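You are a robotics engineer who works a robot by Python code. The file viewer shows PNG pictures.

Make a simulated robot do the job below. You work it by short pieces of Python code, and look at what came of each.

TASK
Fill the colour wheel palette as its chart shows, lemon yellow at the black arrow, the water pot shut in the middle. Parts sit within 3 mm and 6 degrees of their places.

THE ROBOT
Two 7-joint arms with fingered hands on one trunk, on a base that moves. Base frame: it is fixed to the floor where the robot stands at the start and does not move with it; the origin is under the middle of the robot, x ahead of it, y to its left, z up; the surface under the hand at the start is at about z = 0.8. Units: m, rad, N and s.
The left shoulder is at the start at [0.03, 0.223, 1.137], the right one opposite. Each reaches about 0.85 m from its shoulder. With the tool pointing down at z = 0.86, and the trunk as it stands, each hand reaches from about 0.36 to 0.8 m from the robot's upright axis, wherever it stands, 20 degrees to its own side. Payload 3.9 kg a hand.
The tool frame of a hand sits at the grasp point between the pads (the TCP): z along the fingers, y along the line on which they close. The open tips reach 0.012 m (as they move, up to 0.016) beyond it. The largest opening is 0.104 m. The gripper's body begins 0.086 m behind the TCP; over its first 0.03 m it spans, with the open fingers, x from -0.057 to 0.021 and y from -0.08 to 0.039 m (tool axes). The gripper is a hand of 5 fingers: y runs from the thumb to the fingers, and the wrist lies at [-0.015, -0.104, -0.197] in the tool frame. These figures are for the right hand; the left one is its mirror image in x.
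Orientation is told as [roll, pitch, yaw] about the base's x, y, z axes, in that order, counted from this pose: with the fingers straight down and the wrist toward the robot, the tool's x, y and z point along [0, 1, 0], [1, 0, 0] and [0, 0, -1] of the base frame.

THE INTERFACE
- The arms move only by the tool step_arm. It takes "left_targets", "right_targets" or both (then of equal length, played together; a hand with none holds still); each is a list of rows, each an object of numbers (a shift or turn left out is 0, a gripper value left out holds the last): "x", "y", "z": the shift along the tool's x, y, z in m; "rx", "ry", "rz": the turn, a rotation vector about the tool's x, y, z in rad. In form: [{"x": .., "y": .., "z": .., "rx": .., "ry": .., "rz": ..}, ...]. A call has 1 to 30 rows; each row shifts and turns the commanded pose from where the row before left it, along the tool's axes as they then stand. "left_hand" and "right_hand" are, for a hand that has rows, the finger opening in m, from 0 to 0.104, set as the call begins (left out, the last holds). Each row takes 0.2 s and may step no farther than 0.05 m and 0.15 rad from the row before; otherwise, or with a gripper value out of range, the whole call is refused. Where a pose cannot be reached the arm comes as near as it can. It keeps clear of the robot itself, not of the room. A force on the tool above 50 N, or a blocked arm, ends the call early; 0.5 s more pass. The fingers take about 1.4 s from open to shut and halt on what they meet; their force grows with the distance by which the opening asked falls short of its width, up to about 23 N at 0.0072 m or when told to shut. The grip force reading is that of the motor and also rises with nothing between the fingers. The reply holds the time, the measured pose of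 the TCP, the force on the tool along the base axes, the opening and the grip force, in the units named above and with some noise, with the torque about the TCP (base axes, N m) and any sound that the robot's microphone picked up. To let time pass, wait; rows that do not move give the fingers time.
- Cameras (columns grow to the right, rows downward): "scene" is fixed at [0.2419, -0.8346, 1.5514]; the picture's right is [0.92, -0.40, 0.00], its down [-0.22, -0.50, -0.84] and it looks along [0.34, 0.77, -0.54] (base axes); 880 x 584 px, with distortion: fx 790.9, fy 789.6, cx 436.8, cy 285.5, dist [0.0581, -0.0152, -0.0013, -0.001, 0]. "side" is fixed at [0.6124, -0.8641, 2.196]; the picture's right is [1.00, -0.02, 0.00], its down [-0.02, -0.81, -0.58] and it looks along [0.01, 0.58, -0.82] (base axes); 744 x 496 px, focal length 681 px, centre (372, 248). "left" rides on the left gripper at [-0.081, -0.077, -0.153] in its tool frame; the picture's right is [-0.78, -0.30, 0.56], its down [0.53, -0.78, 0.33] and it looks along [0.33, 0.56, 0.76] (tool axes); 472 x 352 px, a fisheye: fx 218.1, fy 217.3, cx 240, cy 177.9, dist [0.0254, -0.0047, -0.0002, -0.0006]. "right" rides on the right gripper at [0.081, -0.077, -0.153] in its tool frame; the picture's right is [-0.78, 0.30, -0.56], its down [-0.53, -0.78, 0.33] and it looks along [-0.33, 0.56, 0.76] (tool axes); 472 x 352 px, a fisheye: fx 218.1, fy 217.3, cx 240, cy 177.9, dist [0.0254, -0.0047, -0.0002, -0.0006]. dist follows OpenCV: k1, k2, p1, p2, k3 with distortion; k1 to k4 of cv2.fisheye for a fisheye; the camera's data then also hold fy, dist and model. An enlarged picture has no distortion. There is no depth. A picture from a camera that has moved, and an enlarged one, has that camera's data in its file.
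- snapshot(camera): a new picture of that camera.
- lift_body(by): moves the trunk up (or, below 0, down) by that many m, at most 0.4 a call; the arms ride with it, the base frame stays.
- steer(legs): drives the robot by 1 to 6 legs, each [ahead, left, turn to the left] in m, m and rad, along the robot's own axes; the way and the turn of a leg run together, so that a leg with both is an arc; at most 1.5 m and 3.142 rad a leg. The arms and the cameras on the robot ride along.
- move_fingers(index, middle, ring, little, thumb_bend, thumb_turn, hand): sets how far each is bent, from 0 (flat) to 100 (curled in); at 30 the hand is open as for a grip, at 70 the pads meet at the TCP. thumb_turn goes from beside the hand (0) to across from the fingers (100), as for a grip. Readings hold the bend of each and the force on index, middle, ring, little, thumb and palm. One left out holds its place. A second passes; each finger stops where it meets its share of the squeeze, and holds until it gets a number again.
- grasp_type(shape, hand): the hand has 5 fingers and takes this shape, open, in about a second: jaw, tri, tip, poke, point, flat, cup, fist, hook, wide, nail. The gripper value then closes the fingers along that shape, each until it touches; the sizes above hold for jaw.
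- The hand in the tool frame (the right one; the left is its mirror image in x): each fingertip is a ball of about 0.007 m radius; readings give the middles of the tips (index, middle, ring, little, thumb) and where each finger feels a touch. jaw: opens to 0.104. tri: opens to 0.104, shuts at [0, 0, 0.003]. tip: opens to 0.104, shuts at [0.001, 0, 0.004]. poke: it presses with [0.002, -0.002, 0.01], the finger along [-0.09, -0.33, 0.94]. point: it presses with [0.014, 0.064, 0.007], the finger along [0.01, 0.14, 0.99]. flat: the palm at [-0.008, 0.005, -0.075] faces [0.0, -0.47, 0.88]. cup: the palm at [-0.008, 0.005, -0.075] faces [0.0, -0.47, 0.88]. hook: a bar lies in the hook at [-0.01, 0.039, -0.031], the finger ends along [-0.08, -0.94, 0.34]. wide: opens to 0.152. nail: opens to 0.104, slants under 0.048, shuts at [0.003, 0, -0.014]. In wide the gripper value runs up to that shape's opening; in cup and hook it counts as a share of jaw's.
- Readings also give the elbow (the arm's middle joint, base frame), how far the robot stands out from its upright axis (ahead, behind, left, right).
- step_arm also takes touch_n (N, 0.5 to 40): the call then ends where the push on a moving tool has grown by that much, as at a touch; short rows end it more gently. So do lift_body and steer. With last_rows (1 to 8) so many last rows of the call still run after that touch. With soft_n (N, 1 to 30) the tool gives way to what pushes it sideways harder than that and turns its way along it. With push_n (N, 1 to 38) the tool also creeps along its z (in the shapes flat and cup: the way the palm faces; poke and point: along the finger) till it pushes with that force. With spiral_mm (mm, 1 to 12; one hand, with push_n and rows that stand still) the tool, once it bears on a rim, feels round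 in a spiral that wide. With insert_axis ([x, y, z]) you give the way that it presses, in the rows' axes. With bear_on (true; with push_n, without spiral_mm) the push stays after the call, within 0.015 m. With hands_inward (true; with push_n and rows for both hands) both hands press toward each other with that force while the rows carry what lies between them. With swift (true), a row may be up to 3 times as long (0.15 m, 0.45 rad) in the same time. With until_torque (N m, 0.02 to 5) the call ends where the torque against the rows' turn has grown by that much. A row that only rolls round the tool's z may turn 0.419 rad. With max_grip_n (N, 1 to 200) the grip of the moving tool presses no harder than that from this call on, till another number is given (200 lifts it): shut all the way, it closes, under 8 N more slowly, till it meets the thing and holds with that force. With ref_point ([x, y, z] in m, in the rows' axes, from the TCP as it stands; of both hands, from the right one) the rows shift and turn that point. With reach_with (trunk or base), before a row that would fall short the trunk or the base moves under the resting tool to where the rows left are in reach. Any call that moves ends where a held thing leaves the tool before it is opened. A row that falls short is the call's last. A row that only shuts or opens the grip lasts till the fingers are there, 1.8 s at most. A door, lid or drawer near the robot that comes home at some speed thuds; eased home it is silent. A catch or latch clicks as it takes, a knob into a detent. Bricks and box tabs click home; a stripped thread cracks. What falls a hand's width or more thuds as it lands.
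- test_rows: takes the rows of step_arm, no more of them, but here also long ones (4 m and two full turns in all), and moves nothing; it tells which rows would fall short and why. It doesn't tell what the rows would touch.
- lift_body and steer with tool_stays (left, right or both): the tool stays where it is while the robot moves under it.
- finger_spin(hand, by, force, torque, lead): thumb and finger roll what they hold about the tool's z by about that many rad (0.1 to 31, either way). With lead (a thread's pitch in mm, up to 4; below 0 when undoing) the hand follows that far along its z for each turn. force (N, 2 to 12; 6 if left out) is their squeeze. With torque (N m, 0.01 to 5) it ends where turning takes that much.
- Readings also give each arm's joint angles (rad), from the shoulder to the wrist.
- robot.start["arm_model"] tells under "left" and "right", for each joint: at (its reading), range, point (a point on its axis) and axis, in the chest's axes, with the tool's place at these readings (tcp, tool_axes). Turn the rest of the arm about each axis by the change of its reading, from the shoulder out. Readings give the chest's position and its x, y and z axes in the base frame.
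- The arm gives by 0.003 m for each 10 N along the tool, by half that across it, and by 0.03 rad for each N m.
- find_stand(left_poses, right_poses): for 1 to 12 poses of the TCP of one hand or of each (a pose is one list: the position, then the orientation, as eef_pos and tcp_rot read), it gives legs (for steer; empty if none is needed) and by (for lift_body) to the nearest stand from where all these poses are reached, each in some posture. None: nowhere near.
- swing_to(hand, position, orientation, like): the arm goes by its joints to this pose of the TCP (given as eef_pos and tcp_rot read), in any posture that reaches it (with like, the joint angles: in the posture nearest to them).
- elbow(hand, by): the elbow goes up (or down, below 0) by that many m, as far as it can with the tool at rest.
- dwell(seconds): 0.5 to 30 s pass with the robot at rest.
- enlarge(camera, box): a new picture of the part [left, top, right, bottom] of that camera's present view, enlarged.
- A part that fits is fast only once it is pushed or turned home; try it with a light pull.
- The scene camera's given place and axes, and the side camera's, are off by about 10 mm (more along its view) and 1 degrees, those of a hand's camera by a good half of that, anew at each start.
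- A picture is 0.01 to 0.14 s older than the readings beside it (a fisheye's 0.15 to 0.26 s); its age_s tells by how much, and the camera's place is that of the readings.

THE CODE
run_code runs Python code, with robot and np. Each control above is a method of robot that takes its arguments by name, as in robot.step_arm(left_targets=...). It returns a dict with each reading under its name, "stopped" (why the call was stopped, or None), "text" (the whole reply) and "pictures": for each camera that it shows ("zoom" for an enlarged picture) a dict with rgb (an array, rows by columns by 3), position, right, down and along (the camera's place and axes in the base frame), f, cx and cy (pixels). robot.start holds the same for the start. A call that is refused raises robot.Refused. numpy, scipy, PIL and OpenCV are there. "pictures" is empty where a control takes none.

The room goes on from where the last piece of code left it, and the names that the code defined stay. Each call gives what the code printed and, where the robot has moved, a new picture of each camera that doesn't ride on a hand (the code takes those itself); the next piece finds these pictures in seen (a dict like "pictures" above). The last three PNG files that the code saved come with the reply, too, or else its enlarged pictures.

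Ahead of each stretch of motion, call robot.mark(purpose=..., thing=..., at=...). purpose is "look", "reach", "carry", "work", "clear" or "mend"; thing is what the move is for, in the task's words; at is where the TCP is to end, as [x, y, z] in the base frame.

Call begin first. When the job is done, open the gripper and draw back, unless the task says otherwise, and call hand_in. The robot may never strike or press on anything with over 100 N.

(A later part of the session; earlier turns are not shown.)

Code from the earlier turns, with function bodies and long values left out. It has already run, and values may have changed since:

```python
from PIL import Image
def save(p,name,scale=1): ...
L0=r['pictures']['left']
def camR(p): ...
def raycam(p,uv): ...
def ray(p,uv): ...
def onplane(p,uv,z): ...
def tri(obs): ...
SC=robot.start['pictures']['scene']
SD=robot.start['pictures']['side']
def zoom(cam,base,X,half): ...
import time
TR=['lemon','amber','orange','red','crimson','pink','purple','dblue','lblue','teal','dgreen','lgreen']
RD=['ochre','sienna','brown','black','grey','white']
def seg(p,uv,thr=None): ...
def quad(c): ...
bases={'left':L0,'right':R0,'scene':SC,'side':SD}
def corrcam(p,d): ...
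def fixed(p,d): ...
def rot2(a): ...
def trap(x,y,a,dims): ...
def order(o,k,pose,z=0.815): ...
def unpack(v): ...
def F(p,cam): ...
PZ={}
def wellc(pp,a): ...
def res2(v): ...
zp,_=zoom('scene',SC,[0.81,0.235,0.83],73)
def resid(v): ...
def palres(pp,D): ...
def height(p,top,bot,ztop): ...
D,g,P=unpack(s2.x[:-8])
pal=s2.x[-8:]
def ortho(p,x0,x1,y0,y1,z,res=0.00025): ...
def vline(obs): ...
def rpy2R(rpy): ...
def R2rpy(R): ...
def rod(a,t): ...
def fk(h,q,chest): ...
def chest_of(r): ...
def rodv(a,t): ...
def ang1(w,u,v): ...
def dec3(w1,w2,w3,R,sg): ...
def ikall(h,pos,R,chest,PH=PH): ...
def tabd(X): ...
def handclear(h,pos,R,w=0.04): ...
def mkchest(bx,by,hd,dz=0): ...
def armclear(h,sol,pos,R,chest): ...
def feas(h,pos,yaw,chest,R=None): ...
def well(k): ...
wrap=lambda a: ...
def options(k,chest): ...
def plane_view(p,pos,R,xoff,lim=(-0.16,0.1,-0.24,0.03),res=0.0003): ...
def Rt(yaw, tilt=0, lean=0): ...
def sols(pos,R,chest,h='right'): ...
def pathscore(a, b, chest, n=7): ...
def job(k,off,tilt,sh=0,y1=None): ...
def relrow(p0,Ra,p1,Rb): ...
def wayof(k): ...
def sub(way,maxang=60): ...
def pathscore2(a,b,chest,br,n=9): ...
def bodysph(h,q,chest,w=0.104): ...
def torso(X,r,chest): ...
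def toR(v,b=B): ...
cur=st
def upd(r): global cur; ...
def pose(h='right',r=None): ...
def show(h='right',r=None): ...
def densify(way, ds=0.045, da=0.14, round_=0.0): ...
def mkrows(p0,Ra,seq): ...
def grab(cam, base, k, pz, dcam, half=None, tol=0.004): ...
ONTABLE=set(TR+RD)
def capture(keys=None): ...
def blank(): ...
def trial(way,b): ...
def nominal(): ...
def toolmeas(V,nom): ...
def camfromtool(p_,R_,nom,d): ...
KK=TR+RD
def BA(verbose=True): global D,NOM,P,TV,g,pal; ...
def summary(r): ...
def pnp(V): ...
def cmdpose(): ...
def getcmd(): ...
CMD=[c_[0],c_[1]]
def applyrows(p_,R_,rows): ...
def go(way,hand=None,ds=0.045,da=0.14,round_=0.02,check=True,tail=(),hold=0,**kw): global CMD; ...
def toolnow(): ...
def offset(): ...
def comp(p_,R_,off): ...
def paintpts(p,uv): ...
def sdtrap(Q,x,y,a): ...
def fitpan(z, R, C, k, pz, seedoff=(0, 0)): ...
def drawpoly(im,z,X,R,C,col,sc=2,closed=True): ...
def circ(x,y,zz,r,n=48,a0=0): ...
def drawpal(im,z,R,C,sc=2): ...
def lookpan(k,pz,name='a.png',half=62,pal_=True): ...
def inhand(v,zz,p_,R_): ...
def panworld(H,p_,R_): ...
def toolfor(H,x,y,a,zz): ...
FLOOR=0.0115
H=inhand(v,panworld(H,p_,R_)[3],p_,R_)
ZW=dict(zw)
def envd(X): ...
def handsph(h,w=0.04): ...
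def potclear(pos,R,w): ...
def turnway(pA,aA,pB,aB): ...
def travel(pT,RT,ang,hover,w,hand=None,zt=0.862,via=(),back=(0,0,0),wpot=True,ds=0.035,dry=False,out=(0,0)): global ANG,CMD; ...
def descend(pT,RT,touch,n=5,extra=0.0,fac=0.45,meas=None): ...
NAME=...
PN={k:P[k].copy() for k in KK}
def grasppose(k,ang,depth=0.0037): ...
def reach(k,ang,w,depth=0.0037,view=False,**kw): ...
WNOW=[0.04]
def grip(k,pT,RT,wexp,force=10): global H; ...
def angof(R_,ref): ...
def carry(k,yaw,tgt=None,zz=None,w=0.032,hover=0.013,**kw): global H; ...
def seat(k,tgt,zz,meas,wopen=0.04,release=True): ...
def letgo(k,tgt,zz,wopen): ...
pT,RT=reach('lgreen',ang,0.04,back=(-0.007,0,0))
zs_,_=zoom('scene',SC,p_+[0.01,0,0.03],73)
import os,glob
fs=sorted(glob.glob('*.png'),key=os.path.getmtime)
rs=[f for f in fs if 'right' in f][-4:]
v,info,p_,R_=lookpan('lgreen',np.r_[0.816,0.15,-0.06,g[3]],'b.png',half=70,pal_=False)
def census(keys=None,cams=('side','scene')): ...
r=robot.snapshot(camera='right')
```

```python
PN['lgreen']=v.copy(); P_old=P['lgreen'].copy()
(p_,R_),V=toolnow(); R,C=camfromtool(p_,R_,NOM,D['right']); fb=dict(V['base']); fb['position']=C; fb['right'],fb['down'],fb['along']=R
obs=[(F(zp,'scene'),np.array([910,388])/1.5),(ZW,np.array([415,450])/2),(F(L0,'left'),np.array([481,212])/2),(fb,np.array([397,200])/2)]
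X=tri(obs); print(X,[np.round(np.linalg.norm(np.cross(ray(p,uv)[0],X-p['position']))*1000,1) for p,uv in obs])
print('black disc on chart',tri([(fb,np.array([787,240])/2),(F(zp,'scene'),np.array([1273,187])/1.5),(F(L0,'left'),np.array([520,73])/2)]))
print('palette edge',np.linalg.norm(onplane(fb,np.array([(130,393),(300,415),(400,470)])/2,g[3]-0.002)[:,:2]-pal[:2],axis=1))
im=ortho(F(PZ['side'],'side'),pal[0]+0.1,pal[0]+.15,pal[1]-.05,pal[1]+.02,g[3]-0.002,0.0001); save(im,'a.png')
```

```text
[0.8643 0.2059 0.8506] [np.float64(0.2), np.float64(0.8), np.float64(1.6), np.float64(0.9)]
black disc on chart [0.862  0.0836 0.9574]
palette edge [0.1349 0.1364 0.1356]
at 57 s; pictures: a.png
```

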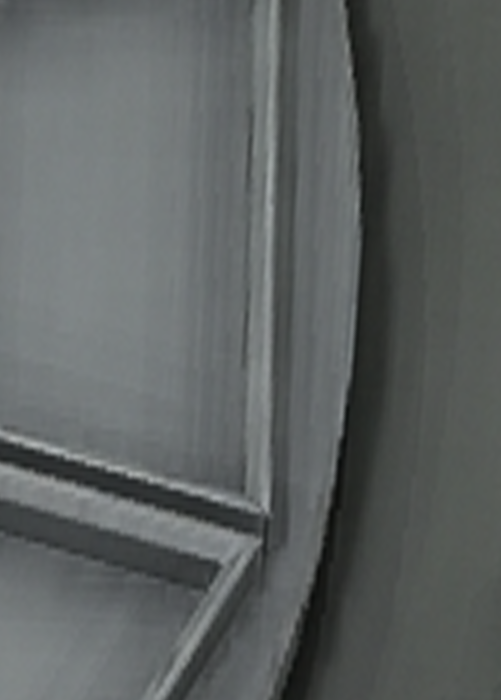

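```python
def envd(X):
    X=np.atleast_2d(X); x,y,z=X.T
    d=[0.8526+0.018*y-x, 0.3335+0.023*(0.865-x)-y]
    d.append(np.linalg.norm(X-np.c_[np.clip(x,0.275,0.41),np.full(len(x),0.298),np.full(len(x),1.018)],axis=1)-0.012)
    def box(lo,hi): return np.linalg.norm(np.maximum(np.maximum(np.array(lo)-X,X-np.array(hi)),0),axis=1)
    d.append(np.linalg.norm(np.maximum(np.c_[0.745+np.maximum(z-0.95,0)*0.207-x,y+0.245,np.maximum(0.935-z,z-1.25)],0),axis=1))
    d.append(box([0.743,-1,0.93],[0.9,-0.224,0.96]))
    return np.min(d,0)
ang=[np.degrees(PN['lgreen'][2]),0,4.6]; pT,RT=grasppose('lgreen',ang); pT[0]=0.8100; print(pT,CMD[0],handclear('right',pT,RT,0.036))
robot.mark(purpose='mend',thing='light green pan, found 38 mm further left',at=pT.round(4).tolist())
a_=CMD[0].copy()
r=go([],tail=[(a_+(pT-a_)*t+[-0.0005*(t<0.9),0,0],RT) for t in(0.12,0.35,0.6,0.8,0.94,1)],hand=0.036,hold=1,touch_n=4); ANG=ang; WNOW[0]=0.036
print(cur.get('right_touch'),cur['right_fingertips'])
v,info,p_,R_=lookpan('lgreen',np.r_[PN['lgreen'],g[3]],'a.png'); print(v,PN['lgreen'],info,p_)
```

```text
[0.81   0.1541 0.8157] [0.8101 0.1178 0.818 ] 0.0013973581076023398
t 59.1 stop None pos [0.8099, 0.1545, 0.8164] rpy [-0.1 -4.5 -3.1] F [0.3, 0.4, -0.4] w 0.0373 ff [0.0, 0.0, 0.0, 0.0, 0.0, 0.0] q [ 1.48  0.34 -1.74  1.05  0.79 -1.23  1.58] elb [0.592, -0.1283, 1.0853]
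   rows 7 meas-cmd mm [-0.1  0.4  0.7] deg [-0.05  0.13  0.08]
None [[0.0001, 0.025, 0.0037], [-0.0092, -0.0041, -0.047], [-0.0251, -0.007, -0.055], [-0.036, -0.0075, -0.0623], [-0.0001, -0.0245, 0.0033]]
[ 0.8097  0.159  -0.082 ] [ 0.8114  0.1546 -0.0555] ([139, 102, 114, 73], 428, 0.18) [0.8098 0.1543 0.8166]
at 59 s; pictures: scene, side, a.png
```

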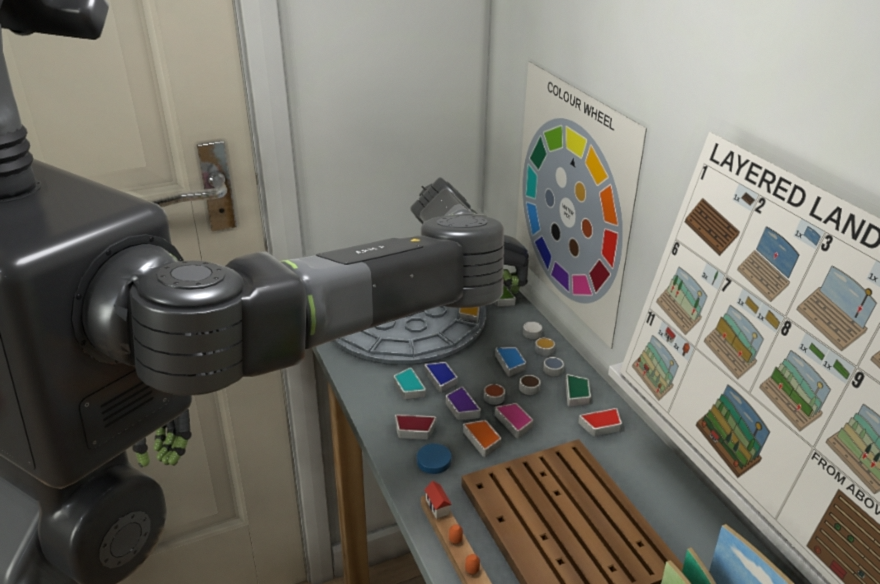

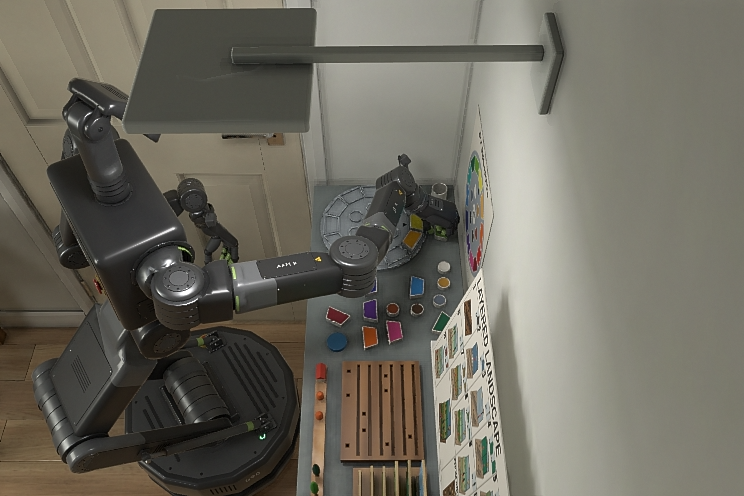

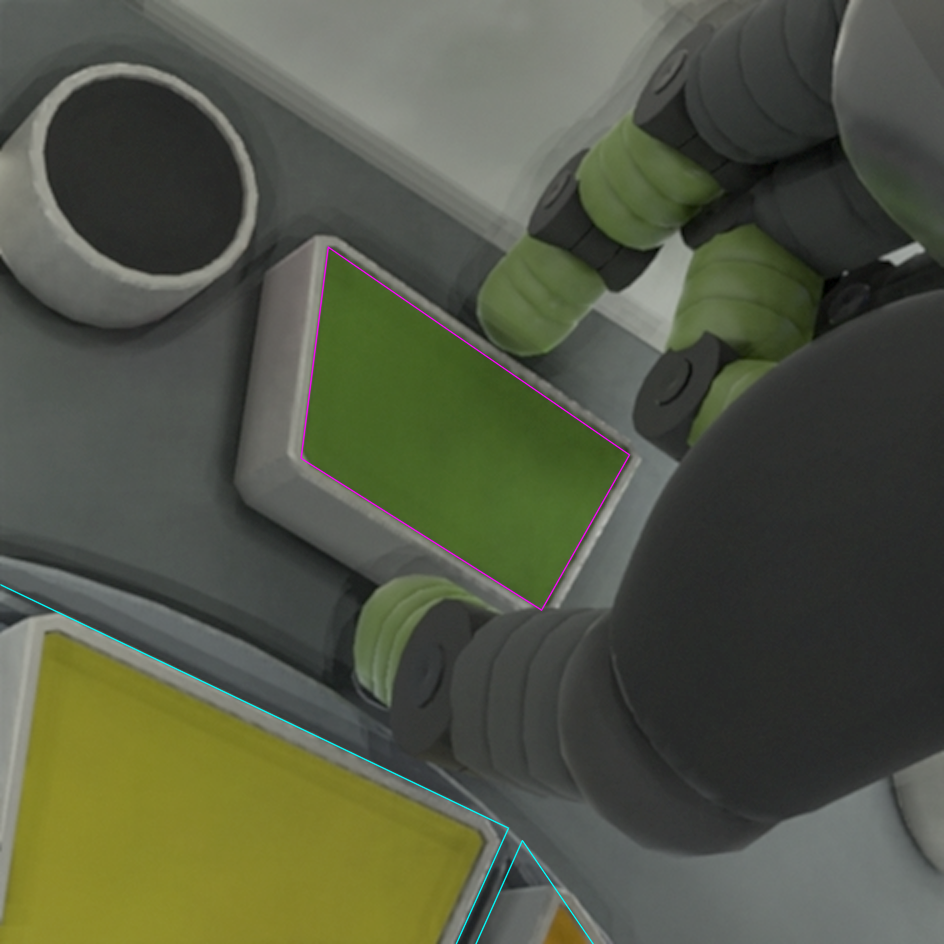

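```python
PN['lgreen']=v.copy(); ang=[np.degrees(v[2]),0,3.2]; pT,RT=grasppose('lgreen',ang); pT[0]=0.8102; pT[2]=0.8152; print(pT,handclear('right',pT,RT,0.036))
robot.mark(purpose='reach',thing=NAME['lgreen'],at=pT.round(4).tolist())
r=go([],tail=[(pT-[0,0.0002,0.0004],RT)],hold=1,touch_n=4); ANG=ang
def close(k,wexp,force=10):
    global H
    r=go([],hand=0.0,hold=1,max_grip_n=force,check=False); WNOW[0]=0
    v,info,p_,R_=lookpan(k,np.r_[PN[k],g[3]],'a.png',pal_=False); H=inhand(v,g[3],p_,R_)
    print('   pan moved',((v-PN[k])*[1000,1000,57.3]).round(1),info,'in hand',(H['t']*1000).round(1),'touch',r.get('right_touch')); ONTABLE.discard(k)
    ff=r['right_finger forces']; assert abs(r['right_grip_width']-wexp)<0.004 and min(ff[0],ff[4])>5,'grip'
close('lgreen',0.0287)
```

```text
[0.8102 0.1584 0.8152] 0.00027179688450341445
t 59.7 stop None pos [0.8085, 0.1575, 0.8164] rpy [-0.3 -3.2 -4.6] F [-0.8, -0.1, -0.4] w 0.0374 ff [0.1, 0.0, 0.0, 0.1, 0.0, 0.1] q [ 1.47  0.31 -1.72  1.    0.82 -1.24  1.57] elb [0.5878, -0.1225, 1.0807]
   rows 2 meas-cmd mm [-1.7 -0.7  1.6] deg [-0.29  0.01  0.1 ]
t 60.7 stop None pos [0.8086, 0.1574, 0.8164] rpy [-0.2 -3.2 -4.6] F [0.3, 0.0, -0.4] w 0.0303 ff [6.7, 0.1, 0.0, 0.0, 6.8, 0.1] q [ 1.48  0.31 -1.72  1.    0.82 -1.24  1.57] elb [0.5878, -0.1225, 1.0807]
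   rows 1 meas-cmd mm [-1.6 -0.8  1.6] deg [-0.17  0.01  0.1 ]
   pan moved [ 0.2 -2.8  0.1] ([103, 104, 86, 17], 320, 0.19) in hand [-0.9  0.7  0.7] touch [[0.0, 0.0172, 0.0034], None, None, None, [-0.0005, -0.0156, 0.003]]
at 61 s; pictures: scene, side, a.png
```

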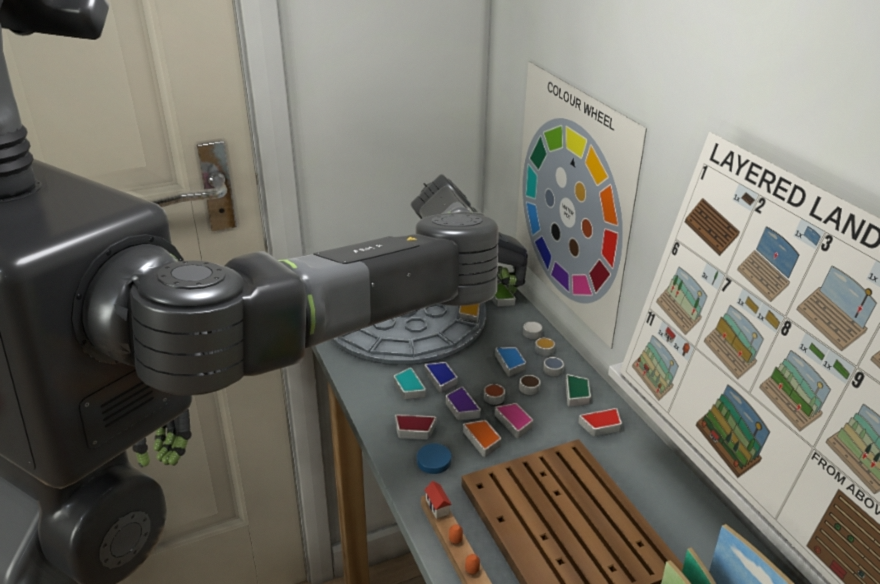

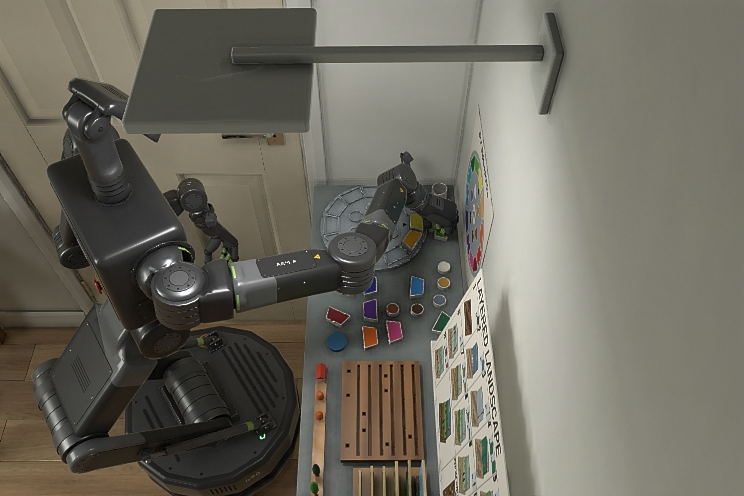

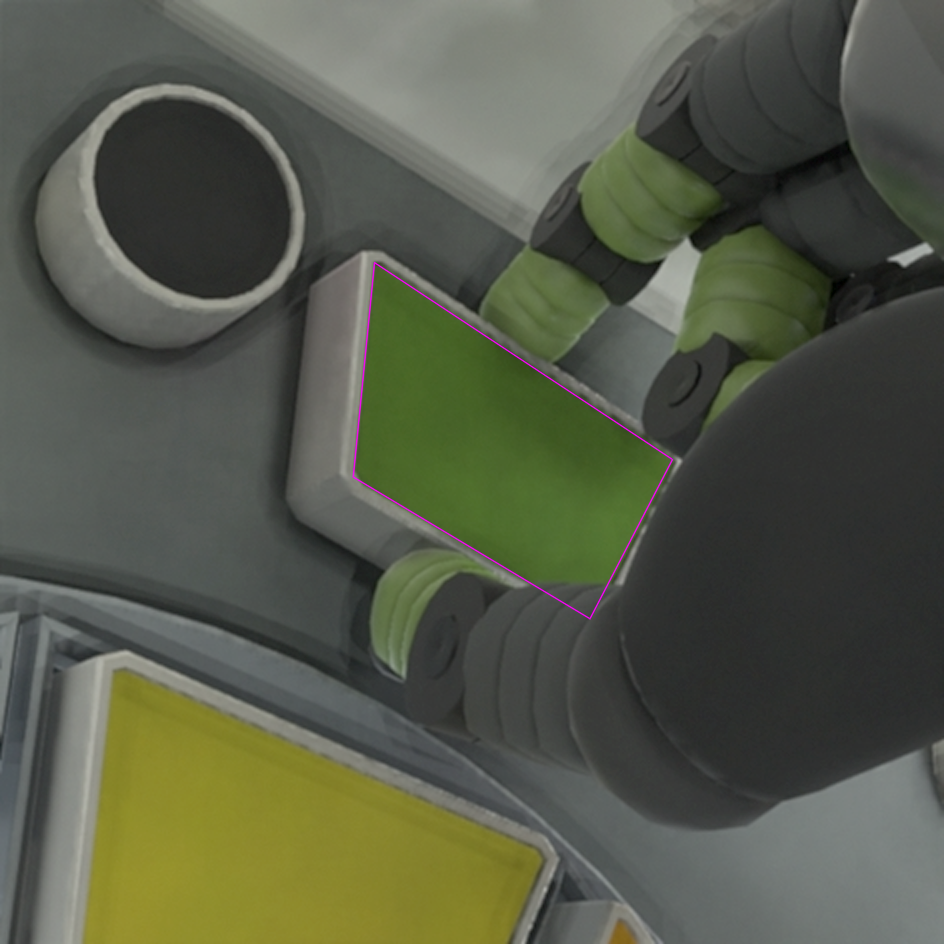

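```python
seat('lgreen',*carry('lgreen',29,out=(-0.008,0)))
```

```text
path rows 8 wall mm 7 (row 0) pot mm 32
t 62.6 stop None pos [0.7347, 0.2304, 0.8408] rpy [-0.5 -2.9 28.9] F [0.2, -0.4, -0.8] w 0.0271 ff [8.6, 0.1, 0.0, 0.0, 8.6, 0.0] q [ 1.52  0.34 -1.72  1.24  0.86 -1.03  1.23] elb [0.5917, -0.1286, 1.1011]
   rows 9 meas-cmd mm [0.7 0.5 0.5] deg [-0.37  0.07  0.14]
   slip [-0.2  0.1  0.8] ([86, 83, 30, 13], 256, 0.16) off well [  0.1   0.4 361. ] z 0.8397
t 64.1 stop None pos [0.7343, 0.2297, 0.8276] rpy [-0.3 -2.9 27.7] F [-0.8, -1.7, 1.9] w 0.0268 ff [8.4, 0.0, 0.0, 0.0, 10.6, 0.0] q [ 1.49  0.33 -1.72  1.21  0.83 -1.02  1.25] elb [0.5882, -0.1263, 1.0924]
   rows 6 meas-cmd mm [ 0.2 -0.   0.7] deg [-0.05  0.1  -0.16]
   at seat: off [ -0.9  -0.4 360. ] above seat 0.0 mm ([99, 104, 35, 40], 291, 0.2) slip [-0.5 -0.3  0.3]
Traceback (most recent call last):
  File "code49", line 2, in <module>
    seat('lgreen',*carry('lgreen',29,out=(-0.008,0)))
    ~~~~^^^^^^^^^^^^^^^^^^^^^^^^^^^^^^^^^^^^^^^^^^^^^
  File "code41", line 26, in seat
    assert np.abs(e[:2]).max()<2.0 and up<2.6 and (k in RD or abs(e[2])<3),'not seated'
           ^^^^^^^^^^^^^^^^^^^^^^^^^^^^^^^^^^^^^^^^^^^^^^^^^^^^^^^^^^^^^^^
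AssertionError: not seated
at 64 s; pictures: scene, side, b.png
```

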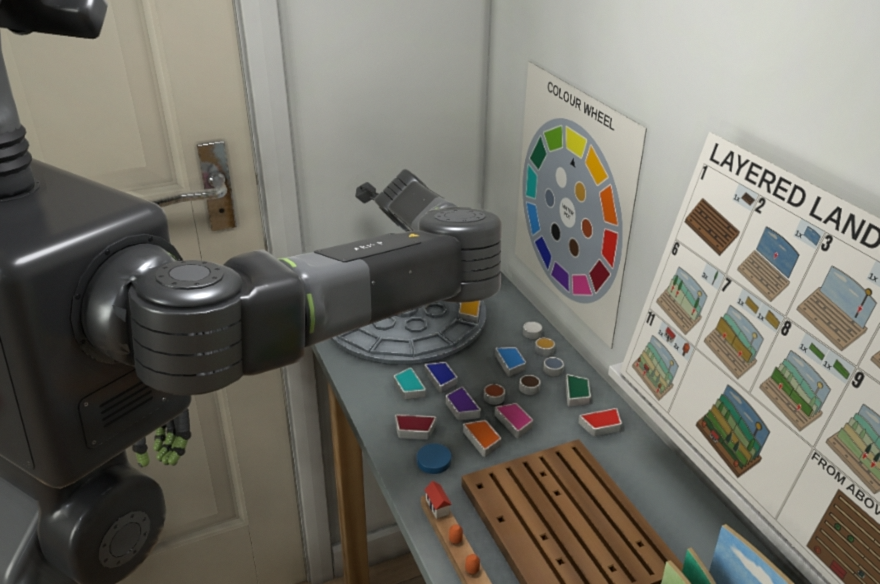

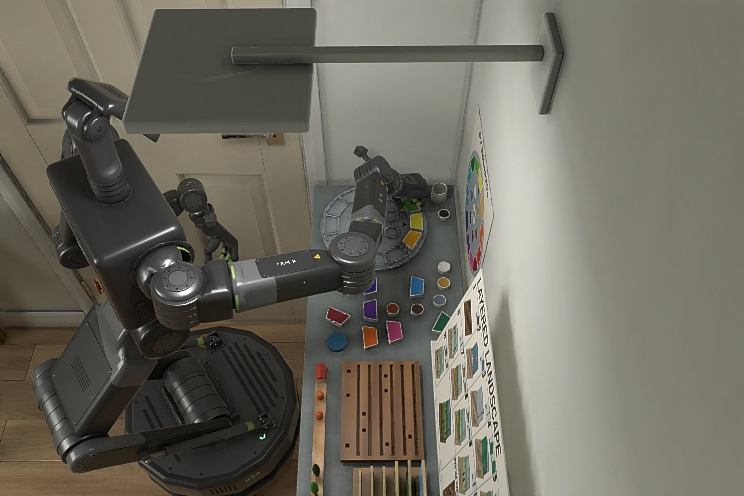

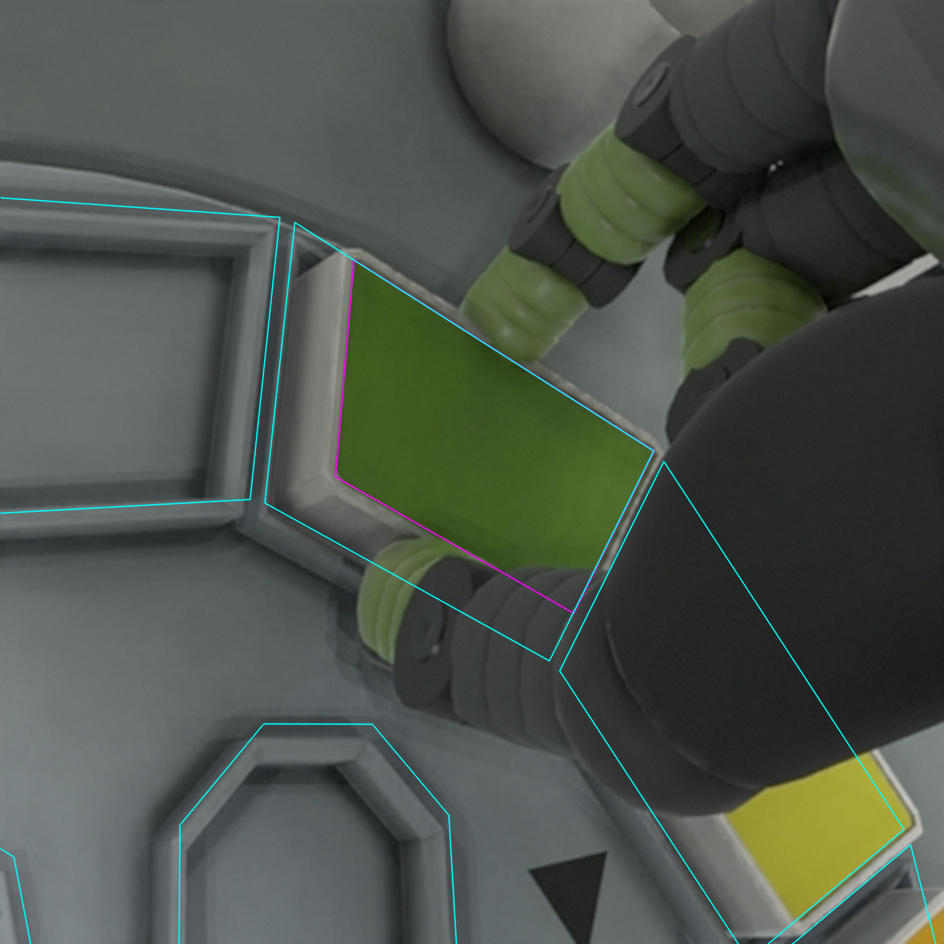

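```python
def dif(v,t): e=(np.array(v[:3])-np.array(t[:3]))*[1000,1000,57.2958]; e[2]=wrap(e[2]); return e.round(1)
def carry(k,yaw,tgt=None,zz=None,w=0.032,hover=0.013,**kw):
    global H
    tgt=well(k).copy() if tgt is None else np.array(tgt,float); zz=g[3]+FLOOR if zz is None else zz
    if k in RD:
        RT=Rt(yaw,ANG[1],ANG[2]); pT=np.r_[tgt[:2],zz]-RT@H['t']; tgt[2]=panworld(H,pT,RT)[2]
    pT,RT=toolfor(H,*tgt,zz); ang=angof(RT,[yaw,ANG[1],ANG[2]]); assert abs(ang[0]-yaw)<12,ang
    robot.mark(purpose='carry',thing=NAME[k],at=pT.round(4).tolist())
    travel(pT,RT,ang,hover,w,**kw)
    return hovercheck(k,tgt,zz)
def hovercheck(k,tgt,zz):
    global H,LAST
    pz=[None]
    def f(p_,R_): pz[0]=panworld(H,p_,R_); return pz[0]
    v,info,p_,R_=lookpan(k,f,'b.png',half=75); slip=dif(v,pz[0]); LAST=(tgt,zz,(p_,R_))
    print('   slip',slip,info,'off well',dif(v,tgt),'z',pz[0][3].round(4))
    assert np.abs(slip[:2]).max()<2 and abs(slip[2])<4,'slip'
    H=inhand(v,pz[0][3],p_,R_); return LAST
def seat(k,tgt,zz,meas,wopen=0.04,release=True):
    pT,RT=toolfor(H,*tgt,zz)
    r=descend(pT,RT,3,n=5,extra=0.0003,meas=meas)
    pz=[None]
    def f(p_,R_): pz[0]=panworld(H,p_,R_); return pz[0]
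    v,info,p_,R_=lookpan(k,f,'b.png',half=62); e=dif(v,tgt); up=(pz[0][3]-zz)*1000
    print('   at seat: off',e,'above seat %.1f mm'%up,info,'slip',dif(v,pz[0]))
    assert np.abs(e[:2]).max()<2.0 and up<2.6 and (k in RD or abs(e[2])<3),'not seated'
    if release: letgo(k,tgt,zz,wopen)
def letgo(k,tgt,zz,wopen):
    robot.mark(purpose='clear',thing=NAME[k],at=(CMD[0]+[0,0,0.035]).round(4).tolist())
    go([],hand=wopen,hold=1,check=False); WNOW[0]=wopen
    v,info,p_,R_=lookpan(k,np.r_[tgt,zz],'c.png',half=62); print('   released: off',dif(v,tgt),info); PN[k]=v
def reach(k,ang,w,depth=0.0037,shift=(0,0,0),**kw):
    c=census([k]); print('   fixed cameras:',c)
    pT,RT=grasppose(k,ang,depth); pT=pT+RT@np.array(shift,float); robot.mark(purpose='reach',thing=NAME[k],at=pT.round(4).tolist())
    travel(pT,RT,ang,0.021,max(w,cur['right_grip_width']),hand=(w if abs(w-WNOW[0])>1e-6 else None),**kw); WNOW[0]=w
    v,info,p_,R_=lookpan(k,np.r_[PN[k],g[3]],'a.png',pal_=False,half=70); e=dif(v,PN[k]); print('   from hover: pan off its mapped place',e,info)
    assert np.abs(e[:2]).max()<2.5 and abs(e[2])<3,'pan moved'
    return pT,RT
def grip(k,pT,RT,wexp,force=10):
    r=descend(pT,RT,5); assert not r['stopped'],'touch'
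    p_,R_=toolnow()[0]; print('   grasp err (tool mm)',(RT.T@(p_-pT)*1000).round(1))
    close(k,wexp,force)
letgo('lgreen',well('lgreen'),g[3]+FLOOR,0.04)
ang=[np.degrees(PN['lblue'][2])-90,-10,0]
pT,RT=reach('lblue',ang,0.056,depth=0.0033,shift=(0,0.001,0))
grip('lblue',pT,RT,0.0465)
```

```text
t 65.7 stop None pos [0.7347, 0.2303, 0.8268] rpy [-0.3 -2.9 27.7] F [0.0, -0.5, 0.2] w 0.0387 ff [0.0, 0.0, 0.0, 0.0, 0.0, 0.0] q [ 1.49  0.33 -1.72  1.21  0.83 -1.02  1.25] elb [0.5898, -0.1228, 1.0892]
   rows 1 meas-cmd mm [ 0.6  0.6 -0.1] deg [-0.05  0.1  -0.16]
   released: off [ 0.1  0.1 -0.2] ([132, 105, 109, 59], 420, 0.23)
   fixed cameras: {'lblue': array([-0. ,  0.2])}
   path rows 11 wall mm 14 (row 8) pot mm 30
t 69.0 stop None pos [0.7395, -0.0104, 0.8379] rpy [ 9.9  0.1 82.8] F [-0.3, 0.2, 0.1] w 0.0544 ff [0.0, 0.0, 0.0, 0.0, 0.0, 0.0] q [ 1.38  1.   -1.53  1.34  2.02 -0.93 -0.7 ] elb [0.579, -0.3425, 1.0928]
   rows 12 meas-cmd mm [-1.  -0.6  1. ] deg [-0.12 -0.07 -0.1 ]
   from hover: pan off its mapped place [-2.  -0.6 -0. ] ([141, 51, 101, 63], 365, 0.18)
t 70.5 stop None pos [0.7406, -0.0091, 0.818] rpy [ 9.9  0.1 82.8] F [0.2, 0.4, 0.1] w 0.0544 ff [0.0, 0.0, 0.0, 0.0, 0.1, 0.0] q [ 1.34  0.98 -1.52  1.32  2.03 -0.9  -0.73] elb [0.5806, -0.3414, 1.0846]
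   rows 6 meas-cmd mm [-0.5  0.3  2.6] deg [-0.17 -0.09 -0.18]
   grasp err (tool mm) [ 1.3  0.1 -1.7]
t 71.9 stop None pos [0.7405, -0.0091, 0.818] rpy [ 9.9  0.1 82.8] F [0.4, 0.0, 0.0] w 0.0441 ff [9.8, 0.0, 0.0, 0.0, 9.8, 0.0] q [ 1.34  0.98 -1.52  1.32  2.02 -0.9  -0.73] elb [0.5806, -0.3414, 1.0846]
   rows 1 meas-cmd mm [-0.6  0.3  2.6] deg [-0.17 -0.09 -0.18]
   pan moved [-1.8  2.4 -0. ] ([173, 23, 123, 61], 424, 0.22) in hand [1.7 0.3 2.9] touch [[0.0017, 0.0245, 0.0037], None, None, None, [0.0025, -0.0245, 0.0026]]
at 72 s; pictures: scene, side, c.png, a.png
```

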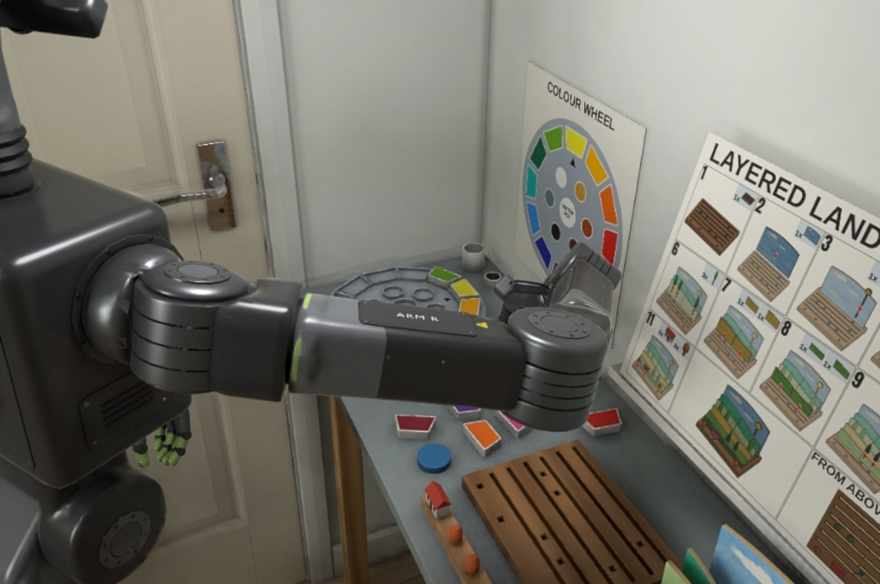

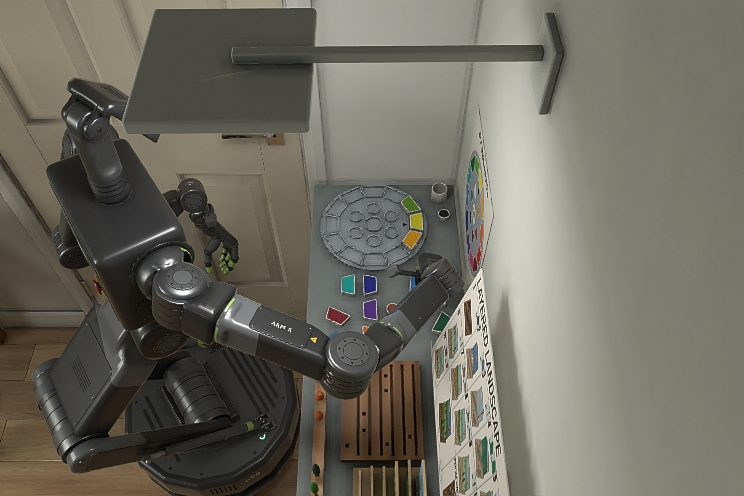

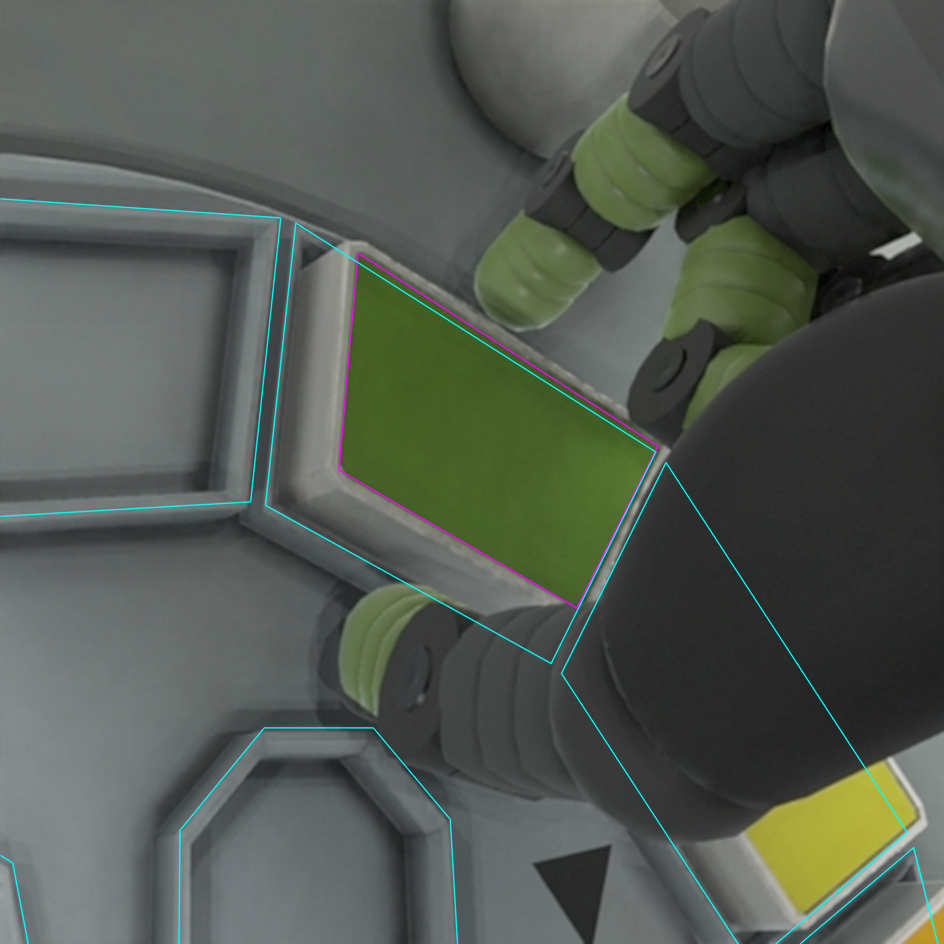

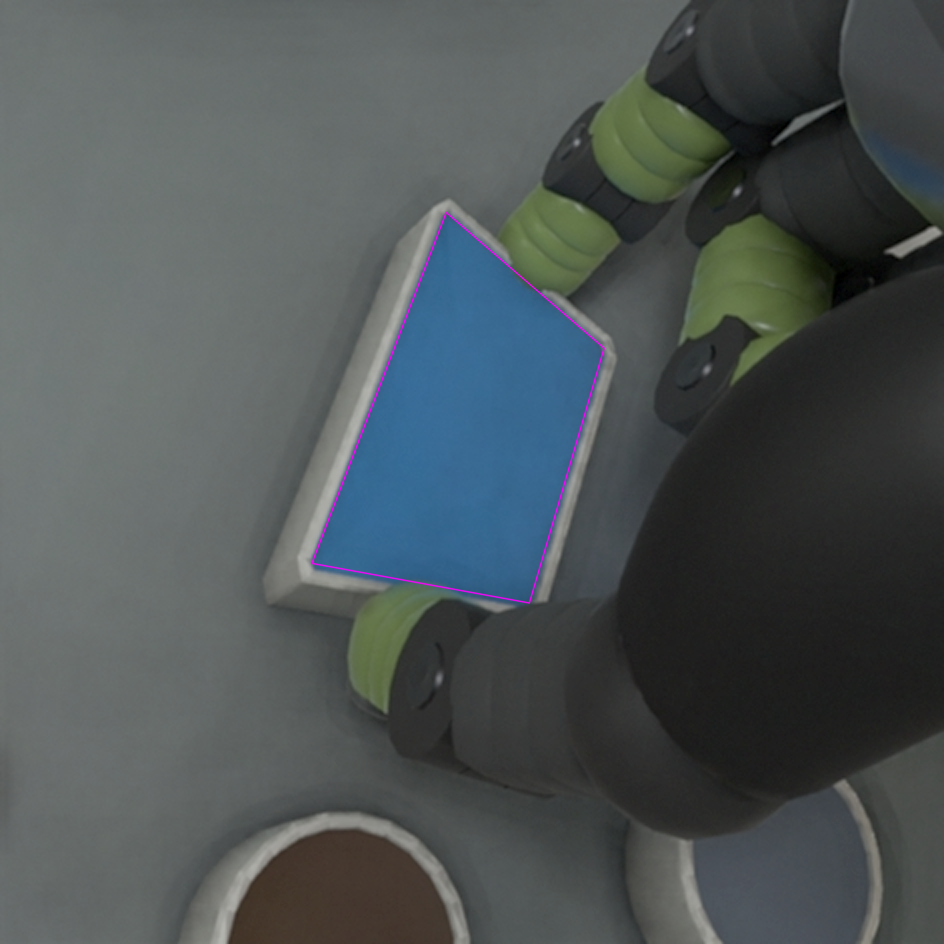

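```python
V=capture([k for k in KK if k in ONTABLE and k!='white']); print(pnp(V))
t0=time.time(); BA(); print(time.time()-t0); ZTOP=g[3]+0.0005
for k in ONTABLE: PN[k]=P[k].copy()
v,info,p_,R_=lookpan('lblue',np.r_[P['lblue'],g[3]],'a.png',pal_=False); H=inhand(v,g[3],p_,R_); print(dif(v,P['lblue']),H['t'],cur['right_fingertips'])
```

```text
view 5 ['orange', 'pink', 'purple', 'dblue', 'teal', 'dgreen', 'sienna', 'brown', 'black'] mount [ 0.0827 -0.0778 -0.1524] [ 0.6748 -0.6706 -2.5068]
(array([ 0.7404, -0.0094,  0.8175]), array([ 0.0009,  0.0002, -0.0002, -0.0006,  0.0007, -0.0001]), np.float64(0.6675439088929094))
rms 0.70 max 3.4 g [0.0529 0.038  0.028  0.8154] sd z 0.0007 pal [ 0.6402  0.1773 -0.0228  0.8183  0.0894  0.1267  0.0229  0.0328] [0.0005 0.0005 0.0014 0.0007]
Dr [-0.0037  0.0026 -0.0127 -0.0019  0.0023 -0.0002] [0.0005 0.0004 0.0006 0.001  0.0009 0.0012]
lemon [ 0.6846 -0.0094  0.0819] [0.0004 0.0004 0.0021]
view noise [[-0.0001  0.0004  0.0002  0.0002  0.0003  0.    ]
 [-0.0004  0.     -0.      0.0004  0.0005 -0.0007]
 [-0.0004 -0.0001 -0.0003 -0.0005 -0.0002  0.0004]
 [ 0.0003 -0.0001 -0.0001 -0.0001  0.0004 -0.0002]]
6.551162004470825
[-1.2  2.5  0. ] [ 0.0016 -0.      0.0026] [[0.0017, 0.0289, 0.004], [-0.0075, -0.0035, -0.0541], [-0.0251, -0.0071, -0.061], [-0.0356, -0.007, -0.0673], [-0.0007, -0.0303, 0.0023]]
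at 72 s; pictures: a.png
```

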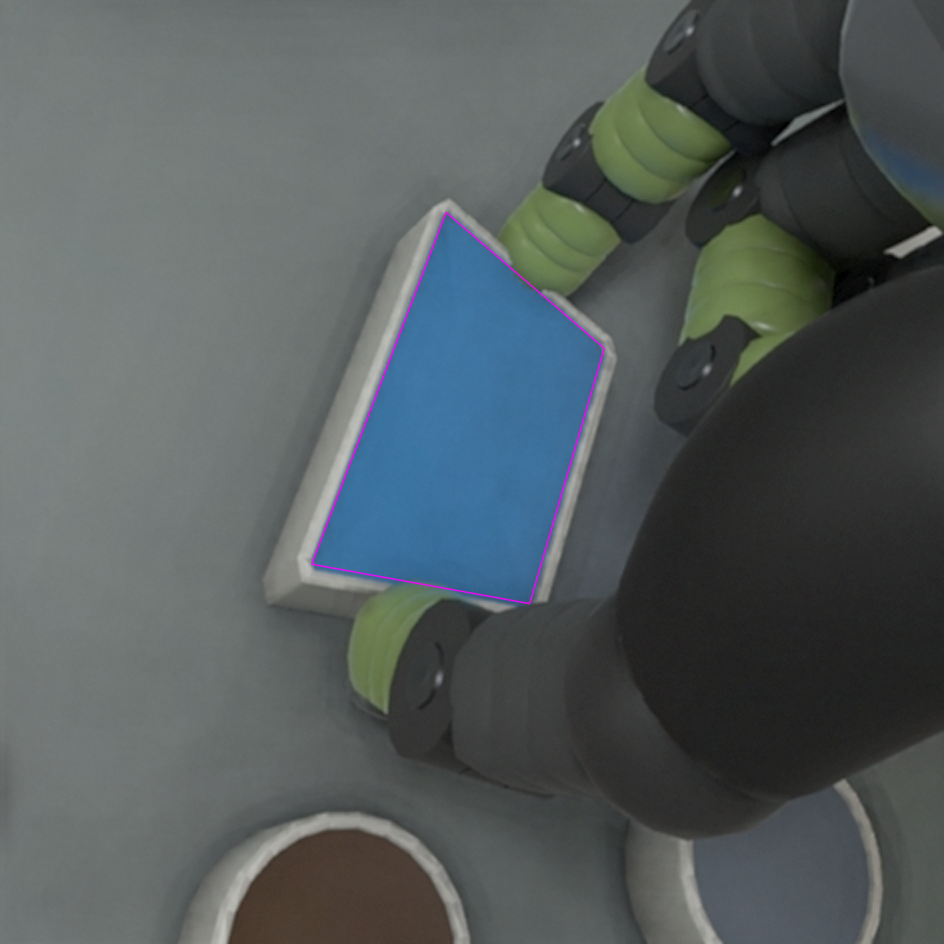

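```python
a_=carry('lblue',29,w=0.048,zt=0.858)
print(cur.get('right_touch'),cur['right_fingertips'])
seat('lblue',*a_,wopen=0.056)
```

```text
path rows 13 wall mm 14 (row 0) pot mm 136
t 75.8 stop None pos [0.5893, 0.2702, 0.8434] rpy [10.   0.1 28.5] F [0.7, -1.1, 0.0] w 0.0441 ff [9.8, 0.1, 0.0, 0.0, 9.7, 0.0] q [ 1.48  0.3  -1.68  1.56  0.77 -1.18  1.6 ] elb [0.5842, -0.1188, 1.0869]
   rows 14 meas-cmd mm [-0.2  0.1  1.1] deg [ 0.06 -0.   -0.09]
   slip [-0.1 -0.   0.2] ([139, 24, 98, 26], 288, 0.19) off well [ 0.2 -0.4  0.2] z 0.8408
[[0.0023, 0.0246, 0.0046], None, None, None, [0.0003, -0.025, 0.0035]] [[0.0017, 0.0289, 0.004], [-0.0069, -0.0023, -0.0576], [-0.0256, -0.0048, -0.0649], [-0.0366, -0.0057, -0.0692], [-0.0007, -0.0303, 0.0023]]
t 77.2 stop None pos [0.5897, 0.2694, 0.8274] rpy [10.   0.  28.5] F [-0.6, 0.1, 1.7] w 0.0432 ff [11.0, 0.0, 0.0, 0.0, 9.1, 0.0] q [ 1.46  0.29 -1.71  1.54  0.75 -1.15  1.62] elb [0.5821, -0.1135, 1.0829]
   rows 6 meas-cmd mm [ 0.3 -0.9 -1.2] deg [ 0.09 -0.09  0.12]
   at seat: off [-0.6 -0.3 -0.8] above seat -0.9 mm ([173, 10, 122, 53], 389, 0.19) slip [-0.3  0.4 -0.9]
t 78.7 stop None pos [0.5915, 0.2712, 0.8279] rpy [10.   0.1 28.5] F [0.5, -0.3, -0.1] w 0.0574 ff [0.0, 0.0, 0.0, 0.2, 0.1, 0.1] q [ 1.46  0.29 -1.71  1.54  0.75 -1.15  1.62] elb [0.5843, -0.1114, 1.0817]
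   rows 1 meas-cmd mm [ 2.1  0.9 -0.7] deg [0.03 0.01 0.12]
   released: off [ 0.6  0.4 -0.9] ([172, 106, 126, 74], 483, 0.24)
at 79 s; pictures: scene, side, b.png, c.png
```

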